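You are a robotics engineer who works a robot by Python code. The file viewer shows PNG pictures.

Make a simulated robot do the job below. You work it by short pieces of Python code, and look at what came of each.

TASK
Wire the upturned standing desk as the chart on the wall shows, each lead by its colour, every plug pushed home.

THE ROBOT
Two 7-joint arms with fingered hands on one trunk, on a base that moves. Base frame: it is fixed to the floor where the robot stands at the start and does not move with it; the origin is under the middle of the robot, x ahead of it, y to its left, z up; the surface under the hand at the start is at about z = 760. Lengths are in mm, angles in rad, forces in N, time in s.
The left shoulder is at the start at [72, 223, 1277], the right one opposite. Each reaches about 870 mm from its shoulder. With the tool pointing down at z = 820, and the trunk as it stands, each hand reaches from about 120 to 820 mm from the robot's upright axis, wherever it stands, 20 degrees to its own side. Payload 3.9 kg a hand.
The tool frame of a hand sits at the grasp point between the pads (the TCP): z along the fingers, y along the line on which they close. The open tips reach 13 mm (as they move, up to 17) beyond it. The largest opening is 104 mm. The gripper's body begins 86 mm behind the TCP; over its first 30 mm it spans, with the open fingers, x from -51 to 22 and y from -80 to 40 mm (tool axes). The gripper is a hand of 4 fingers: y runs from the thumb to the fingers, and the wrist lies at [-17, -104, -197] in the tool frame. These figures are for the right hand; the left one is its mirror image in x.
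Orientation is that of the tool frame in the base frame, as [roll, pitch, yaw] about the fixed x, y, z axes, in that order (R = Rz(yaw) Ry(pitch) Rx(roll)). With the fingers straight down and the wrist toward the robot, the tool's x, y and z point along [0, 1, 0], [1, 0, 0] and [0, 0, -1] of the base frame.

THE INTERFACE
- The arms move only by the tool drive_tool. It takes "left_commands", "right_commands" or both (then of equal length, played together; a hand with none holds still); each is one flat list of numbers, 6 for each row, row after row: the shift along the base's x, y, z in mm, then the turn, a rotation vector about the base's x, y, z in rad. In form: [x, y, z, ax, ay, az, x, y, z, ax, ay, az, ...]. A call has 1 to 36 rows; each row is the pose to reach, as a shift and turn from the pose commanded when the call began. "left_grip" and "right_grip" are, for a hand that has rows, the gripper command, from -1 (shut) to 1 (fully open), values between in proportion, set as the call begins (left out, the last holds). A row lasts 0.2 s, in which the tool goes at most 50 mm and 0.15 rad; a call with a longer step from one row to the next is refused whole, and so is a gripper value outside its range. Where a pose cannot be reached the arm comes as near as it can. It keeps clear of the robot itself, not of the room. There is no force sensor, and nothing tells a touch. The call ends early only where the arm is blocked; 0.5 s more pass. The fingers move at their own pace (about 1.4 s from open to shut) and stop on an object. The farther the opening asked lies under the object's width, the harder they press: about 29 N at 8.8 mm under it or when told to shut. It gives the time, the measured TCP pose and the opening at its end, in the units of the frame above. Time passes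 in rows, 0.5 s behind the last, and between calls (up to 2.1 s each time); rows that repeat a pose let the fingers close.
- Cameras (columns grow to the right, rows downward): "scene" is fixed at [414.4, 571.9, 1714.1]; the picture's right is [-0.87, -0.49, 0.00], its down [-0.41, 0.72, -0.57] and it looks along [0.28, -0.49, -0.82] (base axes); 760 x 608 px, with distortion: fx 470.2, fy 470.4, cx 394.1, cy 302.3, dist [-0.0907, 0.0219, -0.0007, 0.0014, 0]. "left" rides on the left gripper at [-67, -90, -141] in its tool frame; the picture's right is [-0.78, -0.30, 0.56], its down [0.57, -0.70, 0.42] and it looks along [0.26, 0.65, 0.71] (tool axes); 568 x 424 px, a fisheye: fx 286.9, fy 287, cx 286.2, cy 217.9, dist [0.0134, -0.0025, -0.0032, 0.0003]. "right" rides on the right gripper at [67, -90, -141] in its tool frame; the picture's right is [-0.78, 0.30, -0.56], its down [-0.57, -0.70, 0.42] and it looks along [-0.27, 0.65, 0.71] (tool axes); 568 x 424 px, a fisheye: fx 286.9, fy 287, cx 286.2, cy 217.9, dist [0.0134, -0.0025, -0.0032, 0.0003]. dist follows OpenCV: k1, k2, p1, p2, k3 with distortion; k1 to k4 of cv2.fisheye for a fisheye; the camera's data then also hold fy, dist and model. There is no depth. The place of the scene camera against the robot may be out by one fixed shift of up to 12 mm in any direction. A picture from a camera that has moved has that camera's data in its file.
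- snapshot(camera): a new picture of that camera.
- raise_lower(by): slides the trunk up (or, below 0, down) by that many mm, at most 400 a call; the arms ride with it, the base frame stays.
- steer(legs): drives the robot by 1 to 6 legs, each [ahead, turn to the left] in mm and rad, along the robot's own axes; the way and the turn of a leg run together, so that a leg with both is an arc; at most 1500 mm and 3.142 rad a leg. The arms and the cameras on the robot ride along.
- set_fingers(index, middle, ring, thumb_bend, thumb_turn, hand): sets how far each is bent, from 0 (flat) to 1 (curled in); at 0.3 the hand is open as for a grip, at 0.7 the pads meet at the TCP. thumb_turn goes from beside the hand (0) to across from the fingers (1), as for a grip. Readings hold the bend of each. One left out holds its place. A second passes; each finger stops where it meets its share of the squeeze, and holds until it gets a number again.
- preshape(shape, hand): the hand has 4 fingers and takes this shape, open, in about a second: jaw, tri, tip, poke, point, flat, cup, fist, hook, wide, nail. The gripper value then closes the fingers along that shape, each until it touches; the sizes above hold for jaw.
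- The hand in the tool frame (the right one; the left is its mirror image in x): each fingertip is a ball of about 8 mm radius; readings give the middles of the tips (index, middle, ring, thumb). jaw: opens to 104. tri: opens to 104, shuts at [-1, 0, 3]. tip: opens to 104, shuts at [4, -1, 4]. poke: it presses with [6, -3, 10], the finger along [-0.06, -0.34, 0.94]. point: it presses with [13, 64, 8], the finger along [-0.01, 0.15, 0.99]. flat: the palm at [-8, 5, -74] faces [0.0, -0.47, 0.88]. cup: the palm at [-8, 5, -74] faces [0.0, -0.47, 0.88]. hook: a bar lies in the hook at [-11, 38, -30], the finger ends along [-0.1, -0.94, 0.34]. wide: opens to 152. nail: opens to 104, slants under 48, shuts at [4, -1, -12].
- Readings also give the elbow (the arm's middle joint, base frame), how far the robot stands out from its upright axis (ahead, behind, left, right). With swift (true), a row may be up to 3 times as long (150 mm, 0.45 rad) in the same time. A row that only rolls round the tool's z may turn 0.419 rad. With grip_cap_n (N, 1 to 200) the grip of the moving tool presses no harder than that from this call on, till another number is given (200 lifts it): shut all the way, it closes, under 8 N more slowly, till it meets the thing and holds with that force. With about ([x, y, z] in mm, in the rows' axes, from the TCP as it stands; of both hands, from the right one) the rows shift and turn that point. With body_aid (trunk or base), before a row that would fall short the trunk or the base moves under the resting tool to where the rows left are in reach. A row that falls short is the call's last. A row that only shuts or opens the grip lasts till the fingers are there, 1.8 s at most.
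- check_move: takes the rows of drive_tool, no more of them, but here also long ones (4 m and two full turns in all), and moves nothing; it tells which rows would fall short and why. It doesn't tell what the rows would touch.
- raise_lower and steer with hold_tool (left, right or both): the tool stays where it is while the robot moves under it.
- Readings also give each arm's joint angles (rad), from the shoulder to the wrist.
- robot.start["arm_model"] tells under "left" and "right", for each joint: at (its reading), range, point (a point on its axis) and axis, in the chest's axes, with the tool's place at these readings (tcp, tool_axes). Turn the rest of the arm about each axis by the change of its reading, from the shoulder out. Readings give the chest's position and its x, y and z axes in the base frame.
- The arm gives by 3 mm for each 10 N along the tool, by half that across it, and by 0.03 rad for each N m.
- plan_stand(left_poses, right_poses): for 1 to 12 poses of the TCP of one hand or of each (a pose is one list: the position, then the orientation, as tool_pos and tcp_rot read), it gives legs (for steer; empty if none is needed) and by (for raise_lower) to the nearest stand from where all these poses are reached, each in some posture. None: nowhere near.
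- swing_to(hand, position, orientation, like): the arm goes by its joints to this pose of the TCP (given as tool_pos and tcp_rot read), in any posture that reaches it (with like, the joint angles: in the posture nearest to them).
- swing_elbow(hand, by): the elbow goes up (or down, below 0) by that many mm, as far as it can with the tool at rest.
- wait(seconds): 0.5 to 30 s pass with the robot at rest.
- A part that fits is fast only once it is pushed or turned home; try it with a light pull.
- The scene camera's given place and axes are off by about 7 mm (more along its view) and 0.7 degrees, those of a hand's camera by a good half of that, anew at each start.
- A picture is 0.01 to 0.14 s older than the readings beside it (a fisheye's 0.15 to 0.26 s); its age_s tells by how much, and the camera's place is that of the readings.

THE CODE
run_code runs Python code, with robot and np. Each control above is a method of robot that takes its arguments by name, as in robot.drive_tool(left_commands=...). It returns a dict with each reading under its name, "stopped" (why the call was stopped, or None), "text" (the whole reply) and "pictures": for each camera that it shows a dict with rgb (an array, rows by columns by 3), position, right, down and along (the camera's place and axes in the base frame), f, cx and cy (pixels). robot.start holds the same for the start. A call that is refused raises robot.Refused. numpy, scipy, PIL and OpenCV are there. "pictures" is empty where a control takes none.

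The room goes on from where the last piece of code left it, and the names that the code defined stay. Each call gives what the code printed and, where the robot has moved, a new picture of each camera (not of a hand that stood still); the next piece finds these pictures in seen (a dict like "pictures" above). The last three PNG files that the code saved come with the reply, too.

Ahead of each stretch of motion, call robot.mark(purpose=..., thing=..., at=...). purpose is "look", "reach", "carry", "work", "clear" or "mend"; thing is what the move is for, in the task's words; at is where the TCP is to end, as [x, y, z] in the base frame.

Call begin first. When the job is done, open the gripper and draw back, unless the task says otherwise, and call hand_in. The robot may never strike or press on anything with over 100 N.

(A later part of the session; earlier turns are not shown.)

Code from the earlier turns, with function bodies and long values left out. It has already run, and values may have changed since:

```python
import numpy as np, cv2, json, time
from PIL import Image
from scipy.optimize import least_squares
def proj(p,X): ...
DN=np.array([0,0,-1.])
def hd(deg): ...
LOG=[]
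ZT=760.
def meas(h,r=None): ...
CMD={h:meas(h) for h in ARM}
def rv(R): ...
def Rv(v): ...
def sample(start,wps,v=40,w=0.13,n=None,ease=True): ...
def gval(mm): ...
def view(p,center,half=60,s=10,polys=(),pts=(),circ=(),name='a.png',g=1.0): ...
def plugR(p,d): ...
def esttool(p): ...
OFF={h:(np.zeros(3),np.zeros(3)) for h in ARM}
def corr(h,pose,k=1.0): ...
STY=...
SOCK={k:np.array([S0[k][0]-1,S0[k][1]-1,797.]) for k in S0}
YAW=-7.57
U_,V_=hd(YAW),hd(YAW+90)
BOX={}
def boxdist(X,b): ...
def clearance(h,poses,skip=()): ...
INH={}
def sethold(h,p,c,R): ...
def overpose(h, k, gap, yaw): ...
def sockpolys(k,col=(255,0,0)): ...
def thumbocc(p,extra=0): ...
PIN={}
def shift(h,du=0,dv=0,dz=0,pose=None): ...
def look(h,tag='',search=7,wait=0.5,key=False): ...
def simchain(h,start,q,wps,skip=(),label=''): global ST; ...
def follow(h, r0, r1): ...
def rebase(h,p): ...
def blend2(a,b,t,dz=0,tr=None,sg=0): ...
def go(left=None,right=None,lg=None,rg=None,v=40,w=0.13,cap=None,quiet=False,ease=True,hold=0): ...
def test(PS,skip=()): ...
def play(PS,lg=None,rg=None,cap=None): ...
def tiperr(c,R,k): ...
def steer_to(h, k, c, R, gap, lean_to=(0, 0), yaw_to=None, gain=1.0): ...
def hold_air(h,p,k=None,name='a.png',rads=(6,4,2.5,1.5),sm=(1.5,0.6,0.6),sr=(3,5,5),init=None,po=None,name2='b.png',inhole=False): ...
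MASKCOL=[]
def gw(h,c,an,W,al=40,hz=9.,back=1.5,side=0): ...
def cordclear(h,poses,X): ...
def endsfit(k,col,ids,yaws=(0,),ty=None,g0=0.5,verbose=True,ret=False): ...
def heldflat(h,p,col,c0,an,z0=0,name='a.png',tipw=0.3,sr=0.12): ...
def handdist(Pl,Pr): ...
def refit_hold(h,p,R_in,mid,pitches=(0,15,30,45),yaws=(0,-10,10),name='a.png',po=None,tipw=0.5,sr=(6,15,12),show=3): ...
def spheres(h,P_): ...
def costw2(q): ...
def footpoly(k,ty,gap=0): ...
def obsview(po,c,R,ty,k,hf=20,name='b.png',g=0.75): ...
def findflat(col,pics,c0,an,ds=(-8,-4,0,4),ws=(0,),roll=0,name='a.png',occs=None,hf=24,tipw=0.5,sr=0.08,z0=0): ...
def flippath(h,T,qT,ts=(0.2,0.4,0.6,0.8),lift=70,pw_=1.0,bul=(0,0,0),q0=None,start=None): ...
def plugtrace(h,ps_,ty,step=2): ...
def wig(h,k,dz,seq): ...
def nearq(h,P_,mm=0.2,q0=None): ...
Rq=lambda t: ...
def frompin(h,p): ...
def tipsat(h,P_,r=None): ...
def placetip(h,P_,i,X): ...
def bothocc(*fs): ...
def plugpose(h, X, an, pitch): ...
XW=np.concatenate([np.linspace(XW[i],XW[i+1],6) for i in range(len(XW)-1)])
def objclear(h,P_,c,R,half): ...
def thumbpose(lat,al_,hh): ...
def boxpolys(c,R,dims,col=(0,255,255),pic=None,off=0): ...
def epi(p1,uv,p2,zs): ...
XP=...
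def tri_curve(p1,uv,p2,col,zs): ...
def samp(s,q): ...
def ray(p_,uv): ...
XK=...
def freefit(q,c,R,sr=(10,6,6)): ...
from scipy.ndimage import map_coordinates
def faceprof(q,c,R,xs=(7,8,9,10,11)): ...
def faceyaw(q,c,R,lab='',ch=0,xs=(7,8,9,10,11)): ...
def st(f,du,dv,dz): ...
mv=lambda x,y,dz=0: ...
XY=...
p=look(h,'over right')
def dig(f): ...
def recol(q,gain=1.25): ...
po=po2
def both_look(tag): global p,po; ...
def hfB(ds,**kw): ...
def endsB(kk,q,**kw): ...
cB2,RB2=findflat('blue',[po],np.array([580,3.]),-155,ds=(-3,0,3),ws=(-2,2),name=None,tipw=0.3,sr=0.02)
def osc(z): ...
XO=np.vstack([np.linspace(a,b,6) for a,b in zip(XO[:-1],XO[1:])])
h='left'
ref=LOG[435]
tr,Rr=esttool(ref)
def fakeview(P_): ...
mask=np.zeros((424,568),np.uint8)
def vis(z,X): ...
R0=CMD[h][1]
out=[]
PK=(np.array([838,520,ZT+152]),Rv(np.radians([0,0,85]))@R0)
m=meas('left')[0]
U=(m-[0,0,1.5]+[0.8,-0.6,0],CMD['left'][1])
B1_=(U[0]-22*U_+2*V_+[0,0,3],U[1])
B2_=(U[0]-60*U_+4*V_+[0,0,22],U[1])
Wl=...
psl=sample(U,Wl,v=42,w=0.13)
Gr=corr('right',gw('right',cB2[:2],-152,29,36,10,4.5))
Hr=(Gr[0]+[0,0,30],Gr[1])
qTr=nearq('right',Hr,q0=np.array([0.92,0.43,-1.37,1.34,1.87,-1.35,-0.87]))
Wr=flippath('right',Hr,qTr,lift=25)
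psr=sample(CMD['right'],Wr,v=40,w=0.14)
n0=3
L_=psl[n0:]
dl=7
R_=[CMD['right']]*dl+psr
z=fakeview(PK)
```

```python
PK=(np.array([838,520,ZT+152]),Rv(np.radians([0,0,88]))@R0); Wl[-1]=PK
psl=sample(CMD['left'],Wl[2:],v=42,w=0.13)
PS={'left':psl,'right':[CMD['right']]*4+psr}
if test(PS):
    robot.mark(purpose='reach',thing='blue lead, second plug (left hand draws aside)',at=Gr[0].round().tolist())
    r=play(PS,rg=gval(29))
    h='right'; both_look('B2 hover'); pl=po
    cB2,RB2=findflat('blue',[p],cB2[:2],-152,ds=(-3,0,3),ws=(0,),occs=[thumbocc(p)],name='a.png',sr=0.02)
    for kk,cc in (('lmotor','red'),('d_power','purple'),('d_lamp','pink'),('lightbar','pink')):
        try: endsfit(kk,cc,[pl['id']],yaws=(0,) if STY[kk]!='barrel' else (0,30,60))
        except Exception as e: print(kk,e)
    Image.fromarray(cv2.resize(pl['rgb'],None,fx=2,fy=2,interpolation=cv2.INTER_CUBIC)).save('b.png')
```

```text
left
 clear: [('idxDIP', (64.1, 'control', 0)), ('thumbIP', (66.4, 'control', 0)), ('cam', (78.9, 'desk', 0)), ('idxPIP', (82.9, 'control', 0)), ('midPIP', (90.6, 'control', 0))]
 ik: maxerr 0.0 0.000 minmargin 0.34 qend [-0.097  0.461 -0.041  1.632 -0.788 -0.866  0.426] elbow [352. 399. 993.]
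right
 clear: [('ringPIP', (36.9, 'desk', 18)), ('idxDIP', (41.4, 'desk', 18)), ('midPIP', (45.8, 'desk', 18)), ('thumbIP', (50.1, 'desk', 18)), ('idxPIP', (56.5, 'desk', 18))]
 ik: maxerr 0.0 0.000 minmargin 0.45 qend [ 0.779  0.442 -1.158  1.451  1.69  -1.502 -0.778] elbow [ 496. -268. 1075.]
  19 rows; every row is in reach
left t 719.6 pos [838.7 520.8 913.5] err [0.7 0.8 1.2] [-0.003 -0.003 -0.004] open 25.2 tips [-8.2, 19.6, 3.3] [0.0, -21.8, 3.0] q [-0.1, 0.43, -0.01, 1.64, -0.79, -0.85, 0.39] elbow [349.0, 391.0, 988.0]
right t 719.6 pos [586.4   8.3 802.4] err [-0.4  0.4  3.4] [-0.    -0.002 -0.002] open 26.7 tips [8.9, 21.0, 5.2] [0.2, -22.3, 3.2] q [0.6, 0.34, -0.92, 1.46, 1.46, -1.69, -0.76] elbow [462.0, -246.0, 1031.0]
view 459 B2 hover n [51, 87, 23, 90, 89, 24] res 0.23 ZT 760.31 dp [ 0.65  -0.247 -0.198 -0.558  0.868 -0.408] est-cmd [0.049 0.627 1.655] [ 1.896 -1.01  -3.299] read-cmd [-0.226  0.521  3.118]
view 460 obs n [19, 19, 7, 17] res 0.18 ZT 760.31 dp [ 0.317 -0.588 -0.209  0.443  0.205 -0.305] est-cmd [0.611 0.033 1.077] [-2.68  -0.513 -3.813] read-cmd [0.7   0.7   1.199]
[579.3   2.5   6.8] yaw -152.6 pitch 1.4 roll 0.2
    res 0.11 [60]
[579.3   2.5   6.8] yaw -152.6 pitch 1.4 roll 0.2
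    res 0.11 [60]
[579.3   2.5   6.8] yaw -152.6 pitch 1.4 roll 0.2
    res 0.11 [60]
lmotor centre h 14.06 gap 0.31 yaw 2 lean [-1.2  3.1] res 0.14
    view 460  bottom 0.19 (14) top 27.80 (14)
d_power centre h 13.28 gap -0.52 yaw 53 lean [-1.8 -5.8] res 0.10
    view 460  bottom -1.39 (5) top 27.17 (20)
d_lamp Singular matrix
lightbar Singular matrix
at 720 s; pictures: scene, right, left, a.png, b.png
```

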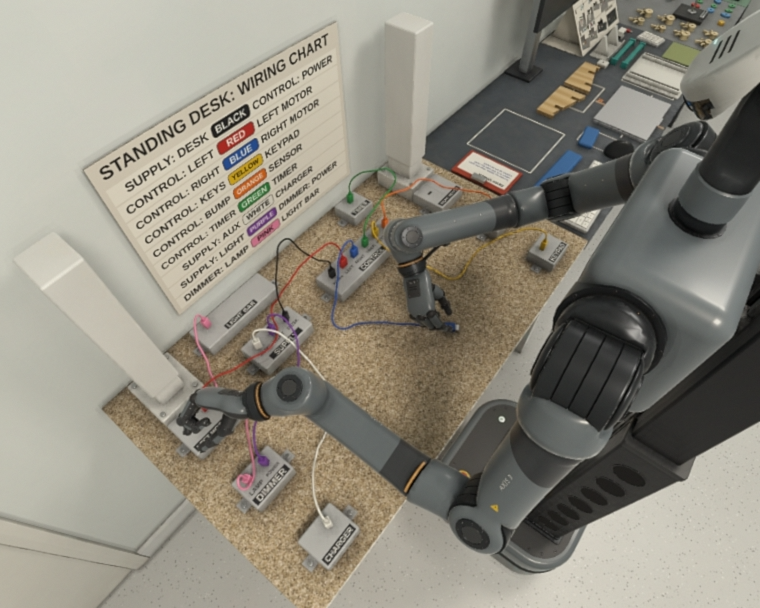

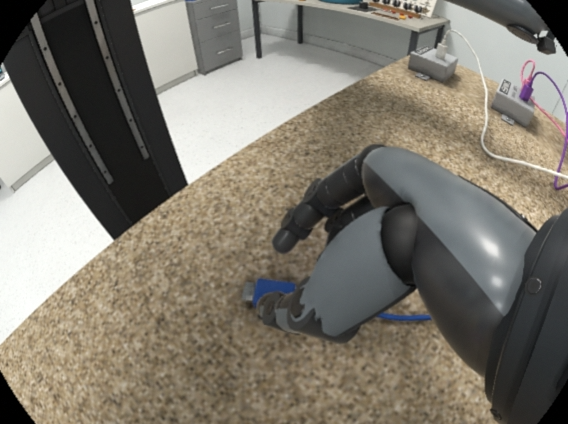

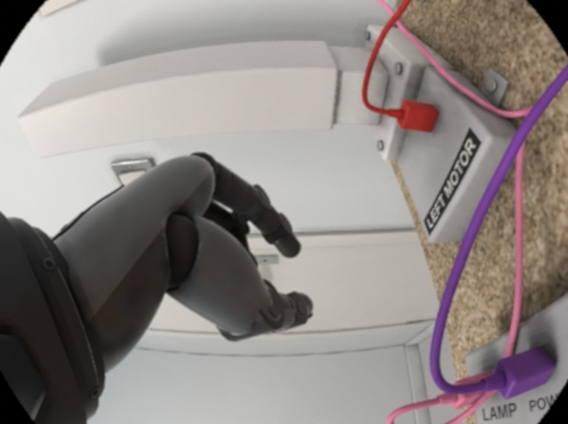

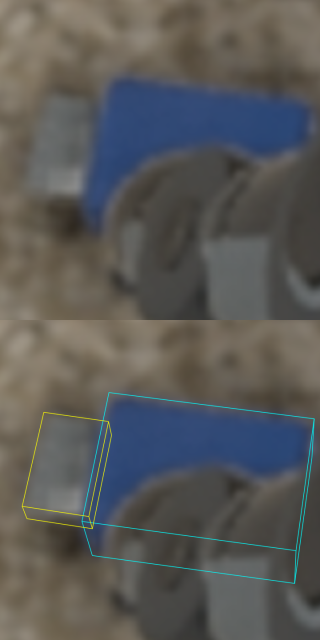

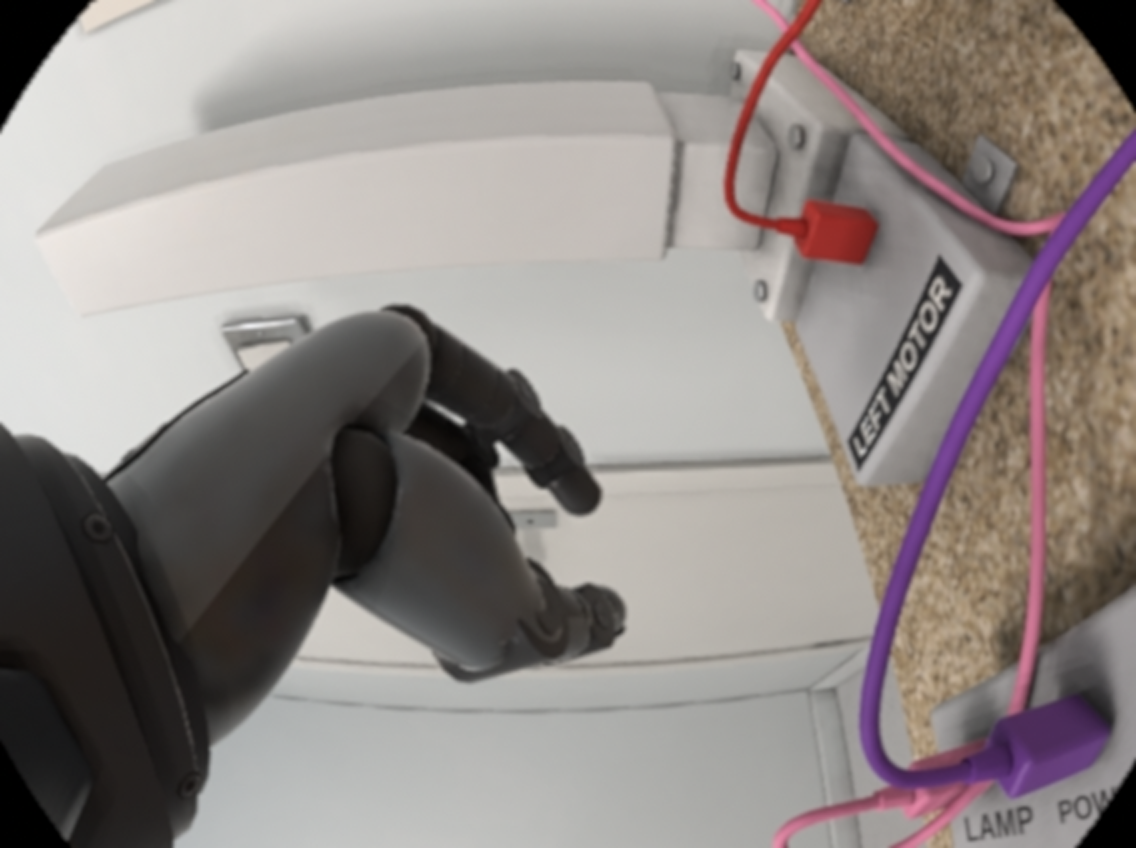

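```python
an=-152.5
G=corr(h,gw(h,cB2[:2],an,29,36,9.3,4.5))
ps_=sample(CMD[h],[G],v=14,w=0.08)
if test({h:ps_}):
    r=play({h:ps_})
    p=look(h,'B2 down')
    cB2,RB2=findflat('blue',[p],cB2[:2],an,ds=(0,),occs=[thumbocc(p)],name='a.png',sr=0.02)
    t,Rt=esttool(p); T=t+np.array(p['r'][h+'_fingertips'])@Rt.T
    print('tips in plug',((T[0]-cB2)@RB2).round(1),((T[3]-cB2)@RB2).round(1),'h',(T[[0,3],2]-ZT).round(1))
    an=np.degrees(np.arctan2(RB2[1,0],RB2[0,0])); G2=corr(h,gw(h,cB2[:2],an,19,36,9.3,4.5)); print(G2[0]-CMD[h][0],np.degrees(rv(G2[1]@CMD[h][1].T)))
```

```text
right
 clear: [('ringPIP', (6.2, 'desk', 2)), ('idxDIP', (10.8, 'desk', 2)), ('midPIP', (15.1, 'desk', 2)), ('thumbIP', (19.6, 'desk', 2)), ('idxPIP', (25.9, 'desk', 2))]
 ik: maxerr 0.0 0.000 minmargin 0.37 qend [ 0.683  0.349 -1.071  1.342  1.555 -1.557 -0.837] elbow [ 480. -248. 1048.]
  3 rows; every row is in reach
right t 721.0 pos [588.1   8.4 770.7] err [0.4 1.3 2.3] [ 0.001 -0.     0.001] open 27.0 tips [8.9, 21.0, 5.2] [1.0, -23.3, 3.7] q [0.6, 0.3, -0.95, 1.35, 1.44, -1.65, -0.84] elbow [462.0, -237.0, 1032.0]
view 461 B2 down n [48, 83, 92, 22, 25, 71] res 0.23 ZT 760.31 dp [ 0.214 -0.767 -0.153  0.188  1.295 -0.988] est-cmd [0.638 0.643 2.424] [ 3.2   -2.199  2.283] read-cmd [0.303 1.178 2.264]
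[579.8   2.1   7.7] yaw -152.8 pitch 1.0 roll 2.2
    res 0.16 [103]
tips in plug [-3.4 23.5 -2.9] [ -3.3 -21.5  -1.8] h [ 9.6 10.3]
[ 0.137 -0.711 -0.8  ] [-1.706 -0.649 -3.91 ]
at 722 s; pictures: scene, right, a.png
```

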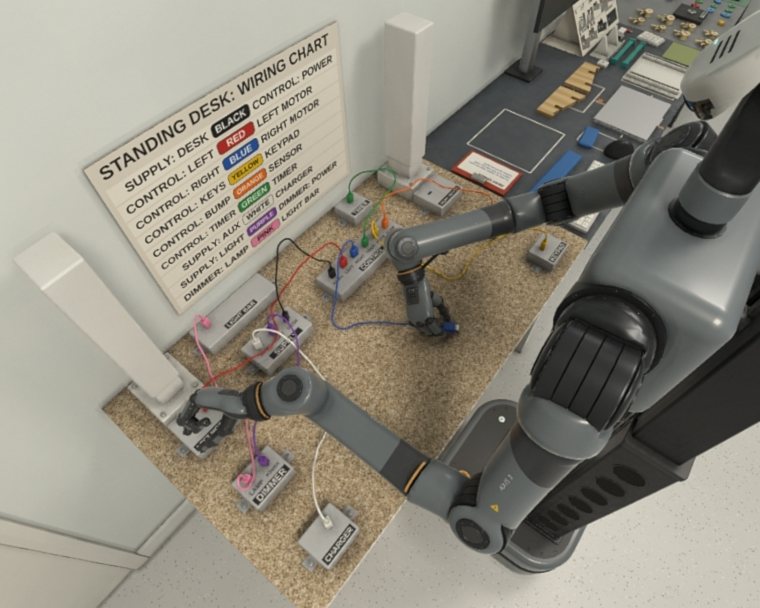

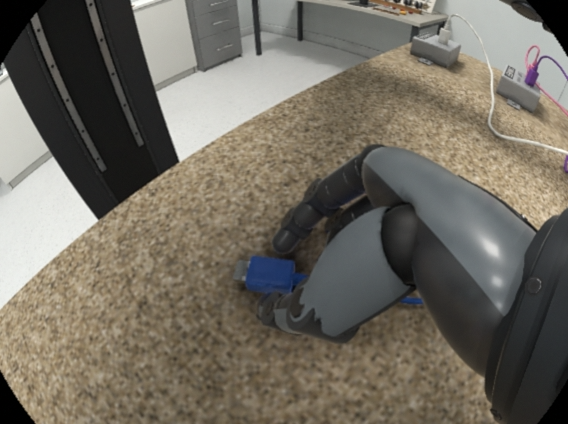

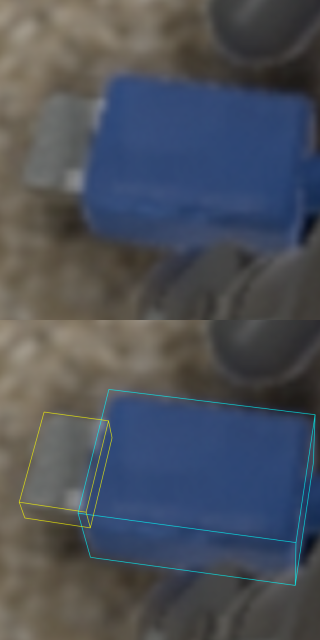

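```python
G2=(G2[0]-0.6*hd(an)+[0,0,0.4],G2[1])
r=go(right=[G2],rg=-1,cap=16,hold=1)
p=look(h,'B2 held'); cB2,RB2=heldflat(h,p,'blue',cB2,an,sr=0.01)
R_=plugR(hd(np.degrees(np.arctan2(RB2[1,0],RB2[0,0]))),DN); sethold(h,p,np.r_[cB2[:2],ZT+6.7],R_); rebase(h,p)
```

```text
right t 722.4 pos [590.7   6.3 771.3] err [ 2.3 -0.4  3.3] [-0.002 -0.003 -0.003] open 14.2 tips [7.6, 13.4, 4.1] [0.4, -18.5, 4.1] q [0.58, 0.32, -0.94, 1.39, 1.41, -1.62, -0.76] elbow [457.0, -244.0, 1028.0]
view 462 B2 held n [57, 92, 100, 19, 19, 30] res 0.21 ZT 760.30 dp [-0.846 -0.296  0.231  1.091 -1.1   -1.293] est-cmd [ 0.426 -0.158  2.865] [-1.151 -1.613 -4.326] read-cmd [ 0.833 -0.586  3.064]
[580.3   0.9   7.5] yaw -154.2 pitch -1.3 roll 0.6
0.24806455948596418 [79]
in hand [ 5.729 -3.101  8.468] tips in plug frame [-3.777 14.545 -3.321] [ -5.474 -16.111  -2.558]
pinch in plug frame [-4.625 -0.783 -2.939]
in hand [ 5.29  -3.005  9.083] tips in plug frame [-3.706 14.579 -4.014] [ -5.413 -16.083  -3.607]
pinch in plug frame [-4.559 -0.752 -3.811]
at 723 s; pictures: scene, right, a.png
```

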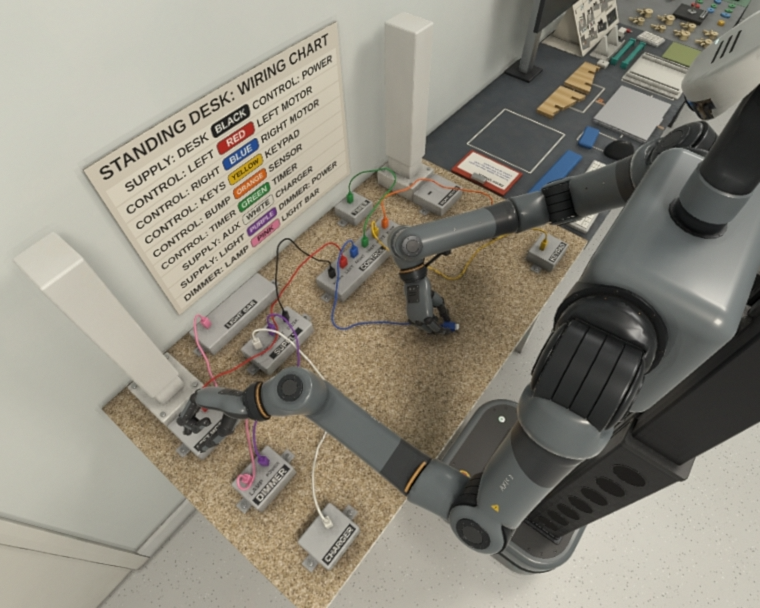

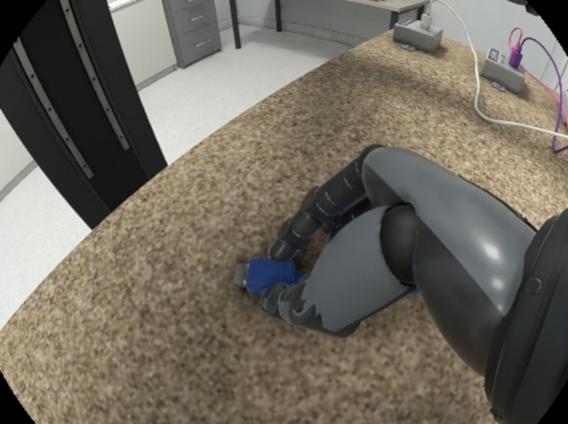

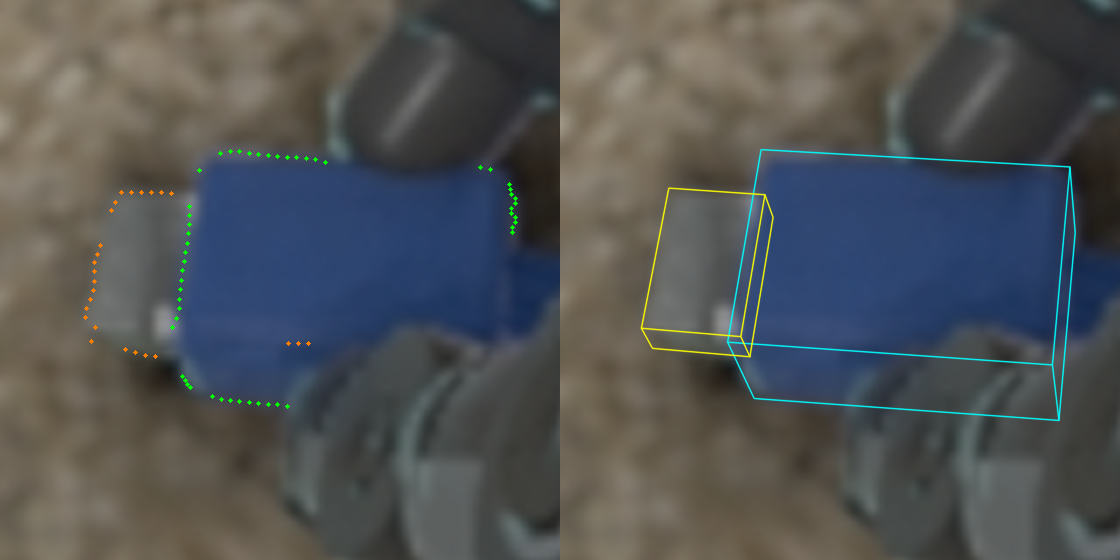

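```python
k='rmotor'
OFF[h]=(np.array([0,0,1.8]),OFF[h][1]*0)
T=corr(h,overpose(h,k,14,YAW)); T=shift(h,0,3,0,T)
Hi=shift(h,-12,8,52,T)
q0=np.array(ST['right_joint angles']); qT=nearq(h,Hi,q0=np.array([0.1,0.46,0.13,1.42,1.57,-0.9,-2.2])); print(q0.round(2),qT.round(2))
A=(CMD[h][0]+[0,0,28],CMD[h][1])
W=flippath(h,Hi,qT,lift=95,bul=(10,0,0),start=A)
ps_=sample(CMD[h],[A]+W+[shift(h,-2,6,20,T),T],v=36,w=0.14)
XY2=np.vstack([XY,np.linspace([641,-132,ZT+2],[560,-240,ZT+70],12),np.linspace([560,-240,ZT+70],[490,-305,ZT+115],12),np.linspace([490,-305,ZT+115],SOCK['keypad']+[0,0,28],8)])
ok=test({h:ps_}); cordclear(h,ps_[2:],XO); cordclear(h,ps_[2:-4],XO); cordclear(h,ps_[2:],XY2); clearance(h,[shift(h,0,-3,-23,T)]); plugtrace(h,ps_,'flat')
print([round(np.linalg.norm(x[0]-SOCK['c_right']-[0,0,60])) for x in ps_[::2]])
```

```text
[ 0.58  0.32 -0.94  1.39  1.41 -1.62 -0.76] [-0.01  0.71 -0.01  1.73  1.59 -0.73 -1.93]
right
 clear: [('ringPIP', (26.1, 'desk', 0)), ('idxDIP', (30.3, 'desk', 0)), ('cam', (34.7, 'plug sensor', 17)), ('midPIP', (34.9, 'desk', 0)), ('thumbIP', (40.2, 'rmotor', 17))]
 ik: maxerr 0.0 0.000 minmargin 0.40 qend [ 0.064  0.628 -0.015  1.522  1.664 -0.765 -2.137] elbow [ 306. -343. 1021.]
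  18 rows; every row is in reach
 cord clearance [('thumb', (4, 15)), ('thumbIP', (15, 15)), ('thumbbase', (18, 15)), ('palm', (26, 15)), ('palm2', (26, 15))]
 cord clearance [('thumbbase', (82, 11)), ('thumbIP', (82, 11)), ('cam', (82, 11)), ('thumb', (87, 11)), ('palm2', (101, 11))]
 cord clearance [('thumb', (104, 0)), ('thumbIP', (109, 0)), ('palm2', (131, 0)), ('flange', (132, 0)), ('thumbbase', (133, 0))]
 clear: [('thumbIP', (17.2, 'rmotor', 0)), ('cam', (18.0, 'sensor', 0)), ('idxDIP', (18.7, 'rmotor', 0)), ('thumbbase', (31.8, 'rmotor', 0)), ('idxPIP', (33.4, 'rmotor', 0))]
 ik: maxerr 0.0 0.000 minmargin 0.71 qend [ 0.11   0.769 -0.189  1.426  1.938 -0.643 -2.287] elbow [ 314. -371. 1046.]
[560. -10.  24.] axis [-0.9  -0.44 -0.  ] d [ 0.    0.01 -1.  ] box 24
[586. -43.  71.] axis [-0.92 -0.35 -0.16] d [ 0.11  0.15 -0.98] box 71
[617. -82. 110.] axis [-0.91 -0.23 -0.34] d [ 0.27  0.28 -0.92] box 110
[ 653. -125.  139.] axis [-0.85 -0.07 -0.53] d [ 0.48  0.34 -0.81] box 139
[ 691. -172.  152.] axis [-0.7   0.07 -0.71] d [ 0.69  0.3  -0.66] box 152
[ 728. -220.  151.] axis [-0.51  0.14 -0.85] d [ 0.86  0.2  -0.48] box 138
[ 764. -270.  138.] axis [-0.28  0.14 -0.95] d [ 0.96  0.06 -0.28] box 110
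[ 796. -321.  110.] axis [-0.07  0.04 -1.  ] d [ 0.99 -0.09 -0.07] box 74
[ 817. -344.   61.] axis [-0. -0. -1.] d [ 0.99 -0.13 -0.  ] box 25
[301, 263, 234, 221, 223, 237, 259, 286, 299]
at 723 s; pictures: scene
```

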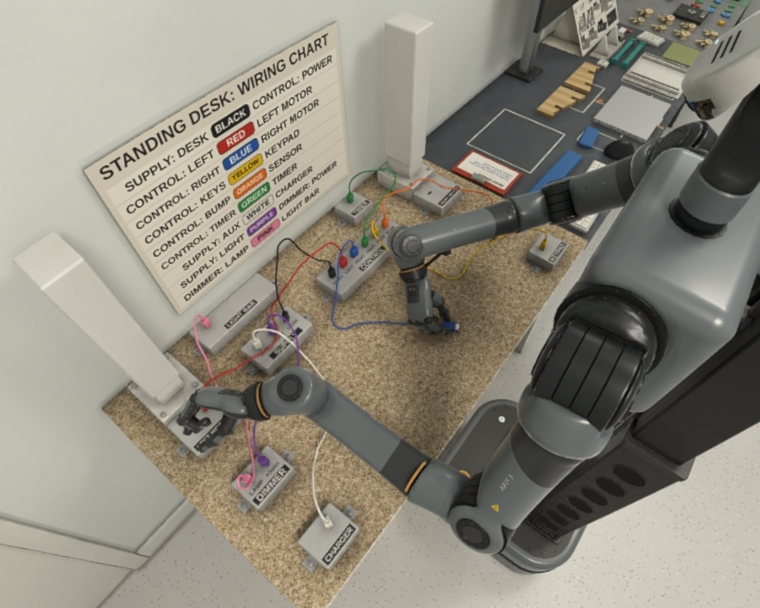

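```python
robot.mark(purpose='carry',thing='blue lead to RIGHT MOTOR',at=T[0].round().tolist())
r0=p['r']; r=play({h:ps_})
p=look(h,'over rmotor')
INH[h]=follow(h,r0,p['r']); rebase(h,p); PIN[h]['col']='red'
cB2,RB2=refit_hold(h,recol(p),PIN[h]['R'],PIN[h]['mid'],pitches=(0,-12,12,25),yaws=(0,-6,6),po=None,show=1)
print(tiperr(cB2,RB2,k))
Image.fromarray(cv2.resize(p['rgb'],None,fx=2,fy=2,interpolation=cv2.INTER_CUBIC)).save('b.png')
```

```text
right t 727.0 pos [ 814.1 -345.6  843. ] err [-0.1  0.6  1.8] [ 0.005  0.002 -0.004] open 13.6 tips [7.9, 12.2, 3.7] [0.6, -18.2, 2.8] q [0.06, 0.55, 0.06, 1.54, 1.57, -0.83, -2.11] elbow [310.0, -327.0, 1007.0]
view 463 over rmotor n [141, 137, 126, 127, 7] res 0.11 ZT 760.30 dp [-0.047  0.585 -0.149  0.456 -0.175  0.56 ] est-cmd [0.883 0.933 1.978] [ 2.276  4.715 -0.296] read-cmd [0.088 0.676 1.591]
pinch in plug frame [-4.559 -0.752 -3.811]
0 6 turn [ 1.7  2.6 -3.7] pinch [-4.6 -1.1 -3.8] res 0.12 [46]
0 0 turn [ 2.1  3.2 -4. ] pinch [-4.5 -1.1 -3.7] res 0.12 [43]
-12 0 turn [ 2.1  2.8 -3.8] pinch [-4.6 -1.1 -3.8] res 0.13 [43]
25 6 turn [ 1.2  3.4 -4.1] pinch [-4.5 -1.  -3.8] res 0.14 [44]
12 -6 turn [ 1.9  3.3 -4.1] pinch [-4.5 -1.1 -3.7] res 0.14 [43]
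(array([-0.955,  4.584, 13.664]), array([-2.979,  0.054]), np.float64(-3.015929747098909))
at 728 s; pictures: scene, right, a.png, b.png
```

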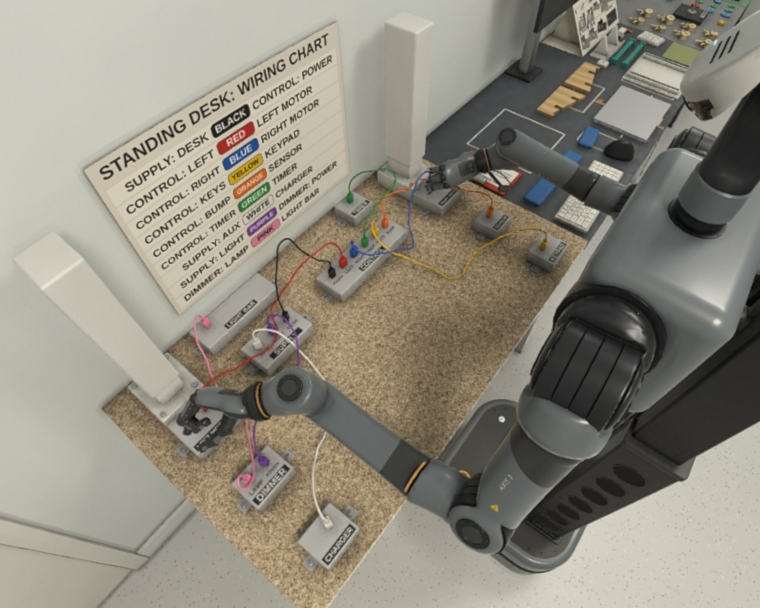

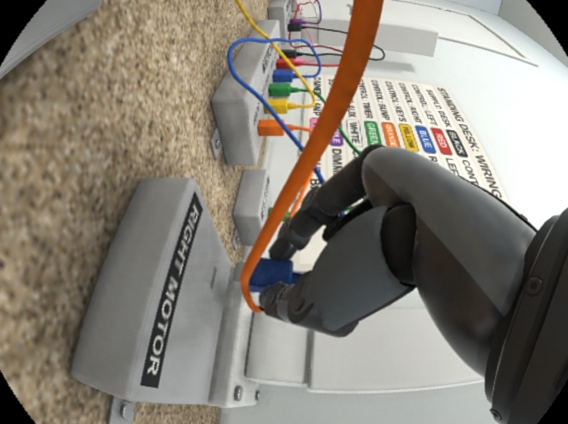

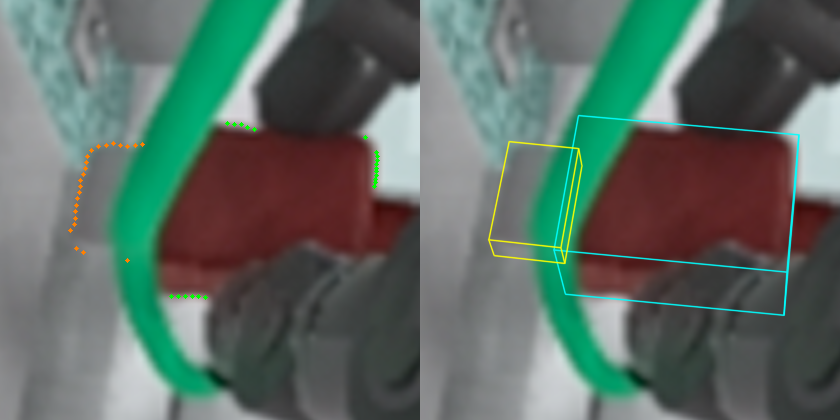

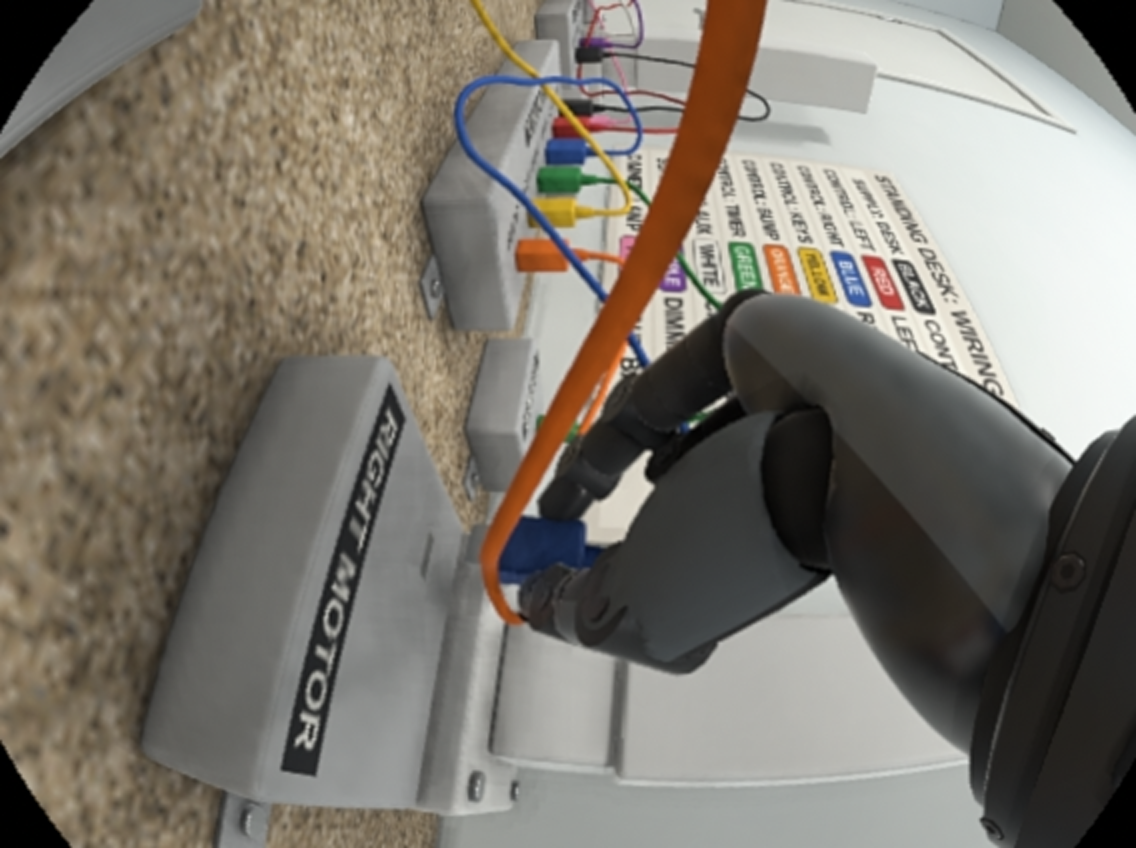

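```python
MASKCOL[:]=['green']
sethold(h,p,cB2,RB2); rebase(h,p)
cB2,RB2=hold_air(h,recol(p),k,rads=(3,2.5,1.5),sm=(1.5,0.6,0.6),name='a.png')
a,_=view(p,SOCK[k],20,16,name=None,g=0.8); b,_=view(p,SOCK[k],20,16,name=None,g=0.8,polys=sockpolys(k))
q=LOG[330]; c,_=view(q,SOCK[k],16,20,name=None,g=0.8,polys=sockpolys(k))
Image.fromarray(np.hstack([a,b,c])).save('b.png')
```

```text
in hand [ 6.097 -2.687  9.025] tips in plug frame [-4.734 14.528 -4.445] [ -4.471 -16.722  -3.164]
pinch in plug frame [-4.602 -1.097 -3.804]
 own res 0.12 [37] turn in hand [ 0.5 -0.3  0.1] slip [-0.04 -0.1  -0.12] sd tip [0.13 0.39 0.69] sd rot [2.2 1.3 0.7]
    tip-socket: u -0.66 v 4.67 up 13.63 gap under body 22.63 lean u -2.6 v 0.1 deg yaw-desk -3.5
at 728 s; pictures: a.png, b.png
```

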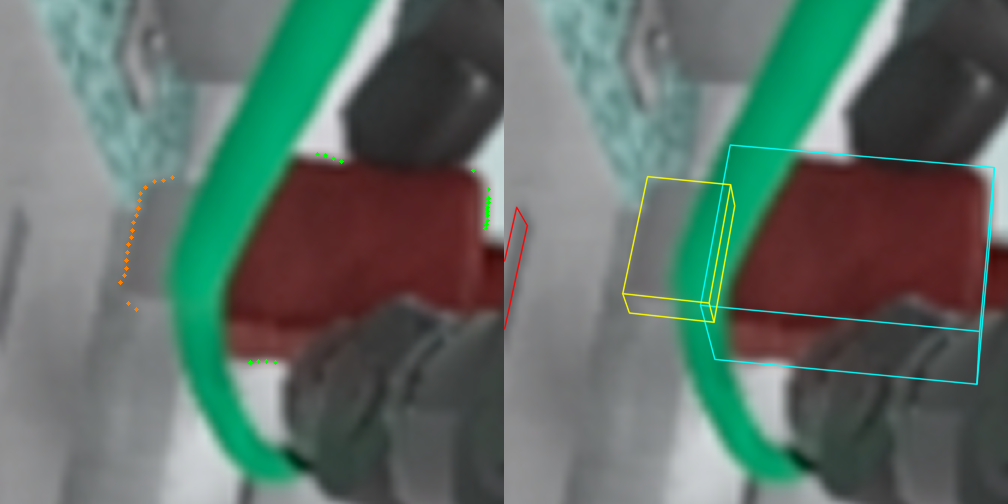

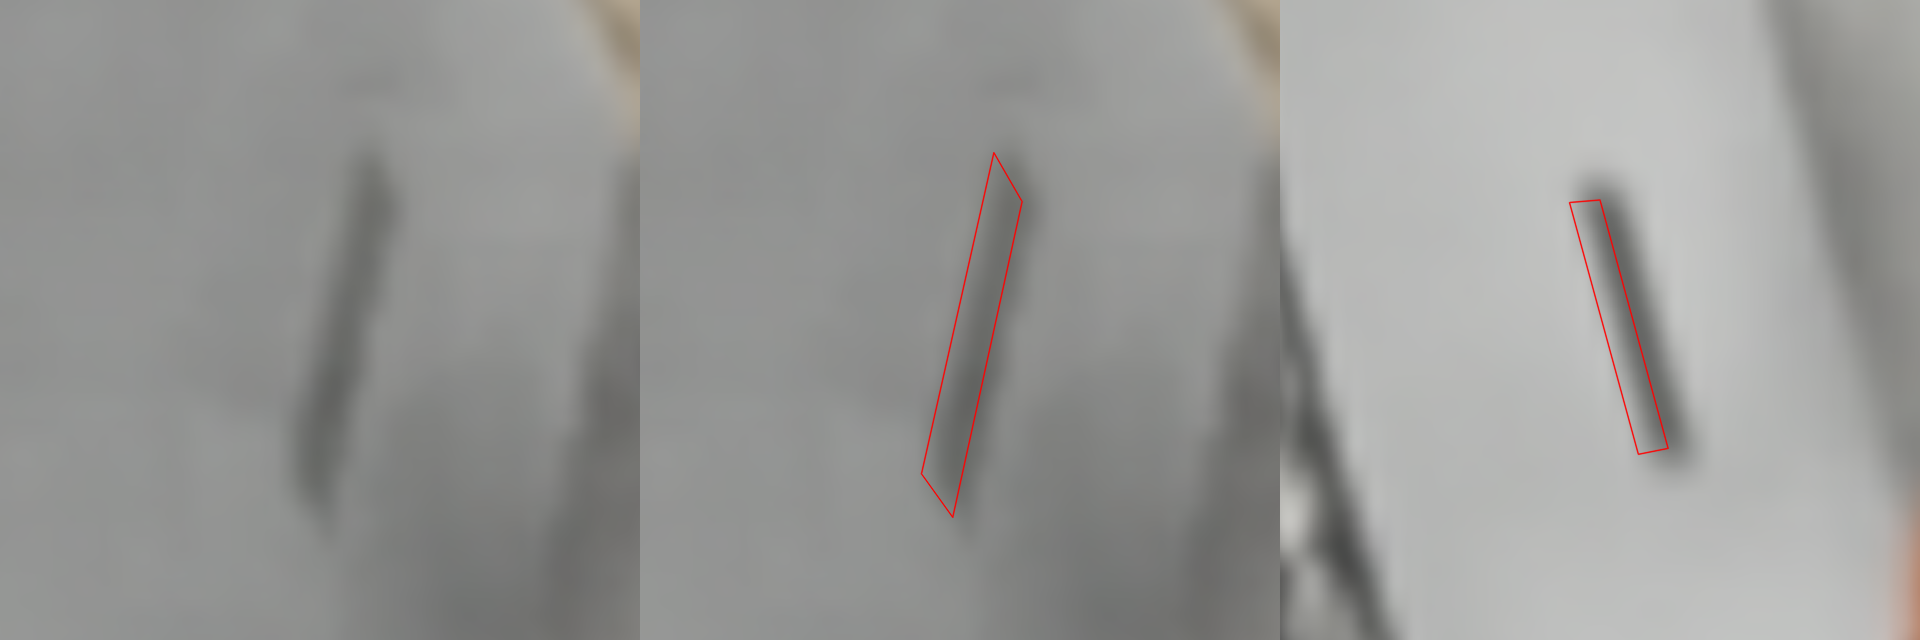

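```python
def darkcent(q,X,ru=7,rv_=11):
    us=np.arange(-ru-4,ru+4.01,0.25); vs=np.arange(-rv_-4,rv_+4.01,0.25); Uu,Vv=np.meshgrid(us,vs,indexing='ij')
    uv=proj(q,X+Uu[...,None]*U_+Vv[...,None]*V_); L=q['rgb'].astype(float).mean(2); I=map_coordinates(L,[uv[...,1],uv[...,0]],order=3)
    out=(np.abs(Uu)>ru)|(np.abs(Vv)>rv_); A_=np.c_[np.ones(out.sum()),Uu[out],Vv[out]]; co=np.linalg.lstsq(A_,I[out],rcond=None)[0]; bg=co[0]+co[1]*Uu+co[2]*Vv
    d=np.clip(bg-I,0,None); w=np.clip(d-0.3*d.max(),0,None)*~out; rs=np.std(I[out]-bg[out])
    c=X+(w*Uu).sum()/w.sum()*U_+(w*Vv).sum()/w.sum()*V_; return proj(q,c),c,d.max(),rs
obs=[]
for q in LOG:
    if q['cam'] in('left','right') and 'dp' in q:
        X=SOCK['rmotor']; d=np.linalg.norm(X-q['position']); a=(X-q['position'])@q['along']/d
        if d<480 and a>0.45:
            uv=proj(q,X)
            if 15<uv[0]<553 and 15<uv[1]<409 and (q['position'][2]-X[2])/d>0.25:
                uv,c,dm,rs=darkcent(q,X)
                if dm>12 and dm>7*rs:
                    e=c-X; obs.append((q,uv,d)); print(q['id'],q['tag'],'d %.0f el %.0f az %.0f'%(d,np.degrees(np.arcsin((q['position'][2]-X[2])/d)),np.degrees(np.arctan2(*(X-q['position'])[[1,0]]))),'u %.2f v %.2f'%(e@U_,e@V_),'dark %.0f rs %.1f'%(dm,rs))
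s=least_squares(lambda X:np.concatenate([(proj(q,X)-uv) for q,uv,d in obs]),SOCK['rmotor'],loss='soft_l1',f_scale=0.3); e=s.x-SOCK['rmotor']; print(e@U_,e@V_,e[2],np.abs(s.fun).max())
```

```text
77 at purpleA d 326 el 32 az -52 u 0.26 v -0.17 dark 138 rs 0.9
79 closed purpleA d 307 el 26 az -52 u 0.43 v -0.19 dark 129 rs 0.6
112 at whiteB d 455 el 21 az -75 u 0.29 v -0.38 dark 79 rs 2.3
113 park d 276 el 34 az -15 u 0.52 v -0.03 dark 137 rs 0.7
114 closed whiteB d 444 el 19 az -75 u 0.24 v -0.52 dark 74 rs 2.7
125 at purpleB d 355 el 28 az -58 u 0.37 v -0.28 dark 98 rs 0.9
126 closed purpleB d 346 el 24 az -58 u -0.02 v 0.07 dark 95 rs 0.9
147 observer d 219 el 49 az 32 u 0.20 v 0.34 dark 140 rs 0.9
155 lay green d 257 el 42 az -54 u 0.19 v -0.01 dark 130 rs 0.9
158 put green d 253 el 40 az -54 u 0.21 v -0.07 dark 129 rs 1.2
160 observer d 219 el 49 az 32 u 0.23 v 0.34 dark 136 rs 1.2
161 closed greenF d 292 el 29 az -59 u 0.35 v -0.16 dark 114 rs 1.0
163 lift greenF d 312 el 35 az -60 u 0.27 v -0.10 dark 116 rs 0.7
164 observer d 219 el 49 az 32 u 0.27 v 0.36 dark 142 rs 0.9
166 observer d 218 el 49 az 32 u 0.23 v 0.35 dark 137 rs 0.8
193 after c_timer d 363 el 16 az -62 u 0.64 v -0.41 dark 47 rs 1.8
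194 observer d 219 el 49 az 32 u 0.23 v 0.34 dark 136 rs 0.9
272 closed orange1 b d 367 el 23 az -68 u 0.40 v -0.34 dark 92 rs 1.4
287 lift O1 d 383 el 29 az -69 u 0.27 v -0.38 dark 101 rs 1.1
332 raised d 393 el 18 az -61 u 0.58 v -1.27 dark 51 rs 2.2
333 raised d 368 el 33 az -4 u 0.49 v 0.00 dark 122 rs 6.1
463 over rmotor d 186 el 19 az 15 u 1.34 v 0.19 dark 46 rs 5.0
0.0346716146364045 0.13248564760378465 0.2868831966477501 0.716102079113
at 728 s; pictures: none, as the robot has not moved
```

```python
SOCK['rmotor']=SOCK['rmotor']+0.05*U_+0.13*V_
rebase(h,p)
S=steer_to(h,k,cB2,RB2,2.2,(-1.0,1.5),-2.6)
M=shift(h,0,3.5,3,S)
ps_=sample(CMD[h],[M,S],v=5,w=0.05)
r0=p['r']; r=play({h:ps_}); p=look(h,'near rmotor')
INH[h]=follow(h,r0,p['r']); rebase(h,p)
cB2,RB2=hold_air(h,recol(p),k,rads=(3,2.5,1.5),sm=(1.5,0.6,0.6),name='a.png')
view(p,np.array([262,285]),60,8,name='b.png',g=0.7);
```

```text
pinch in plug frame [-4.642 -1.2   -3.924]
right t 728.4 pos [ 813.8 -350.5  831.4] err [0.5 1.  1.7] [ 0.     0.005 -0.003] open 13.3 tips [7.9, 12.2, 3.7] [-1.4, -16.3, 2.8] q [0.08, 0.53, 0.09, 1.46, 1.65, -0.87, -2.23] elbow [313.0, -320.0, 1005.0]
view 464 near rmotor n [112, 118, 110, 117, 4] res 0.12 ZT 760.30 dp [ 0.126  0.477  0.295 -0.213 -0.279 -0.141] est-cmd [0.715 1.773 1.957] [-0.531  3.655 -1.518] read-cmd [0.54  1.206 1.9  ]
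pinch in plug frame [-4.642 -1.2   -3.924]
 own res 0.23 [69] turn in hand [ 4.2 -0.6  1. ] slip [-0.16  0.15 -0.79] sd tip [0.08 0.25 0.43] sd rot [2.  0.9 0.6]
    tip-socket: u 1.59 v -0.34 up 3.05 gap under body 12.05 lean u -0.2 v -1.6 deg yaw-desk -4.4
at 729 s; pictures: scene, right, a.png, b.png
```

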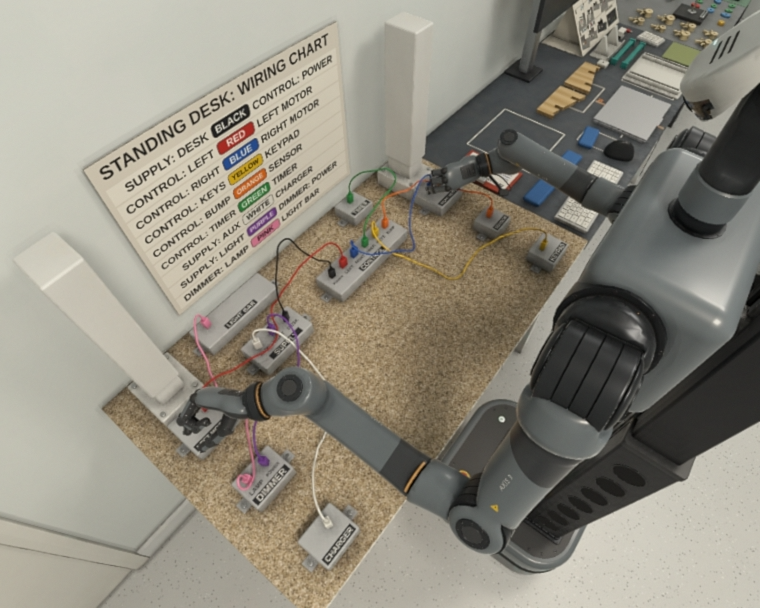

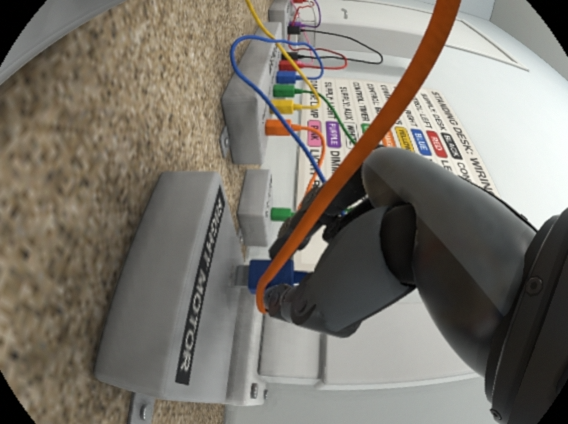

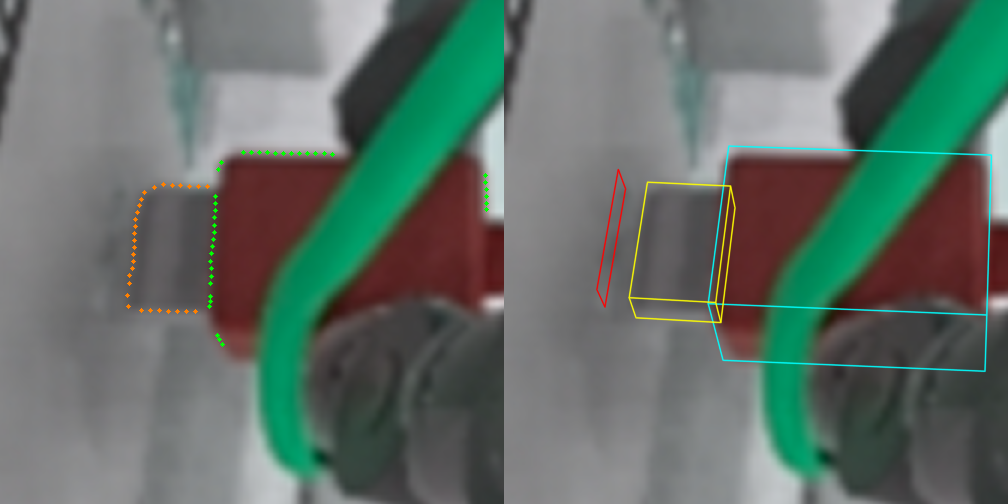

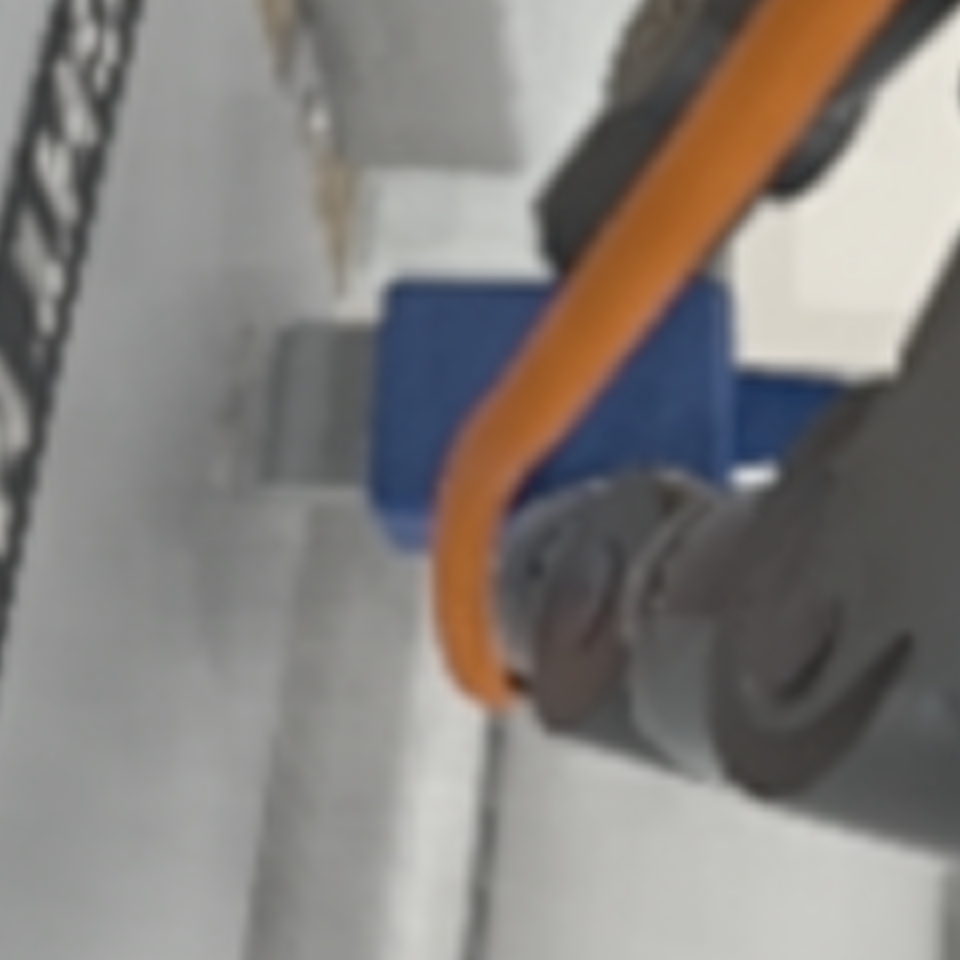

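```python
rebase(h,p)
S=steer_to(h,k,cB2,RB2,1.2,(-1.0,1.0),-2.6); S=shift(h,0.2,0.1,0,S)
r0=p['r']; r=play({h:[blend2(CMD[h],S,0.6),S]}); p=look(h,'at rmotor')
INH[h]=follow(h,r0,p['r']); rebase(h,p)
cB2,RB2=hold_air(h,recol(p),k,rads=(3,2.5,1.5),sm=(1.5,0.6,0.6),name='a.png')
```

```text
pinch in plug frame [-4.798 -1.047 -4.713]
right t 729.7 pos [ 812.7 -352.3  831.2] err [0.5 0.2 3.3] [-0.001 -0.004 -0.002] open 13.3 tips [7.9, 12.2, 3.7] [-1.4, -16.3, 2.8] q [0.1, 0.53, 0.12, 1.4, 1.71, -0.94, -2.28] elbow [321.0, -324.0, 1007.0]
view 465 at rmotor n [108, 121, 115, 124] res 0.12 ZT 760.30 dp [-0.547  0.719 -0.075  1.227 -2.093 -0.213] est-cmd [0.439 0.903 2.617] [-2.24  -5.658 -0.024] read-cmd [0.508 0.435 3.061]
pinch in plug frame [-4.798 -1.047 -4.713]
 own res 0.10 [70] turn in hand [-5.4 -1.3 -1.1] slip [0.03 0.27 0.17] sd tip [0.08 0.29 0.49] sd rot [1.9 0.9 0.5]
    tip-socket: u 0.70 v -1.18 up 2.02 gap under body 11.02 lean u 0.8 v -0.2 deg yaw-desk 2.9
at 730 s; pictures: scene, a.png
```

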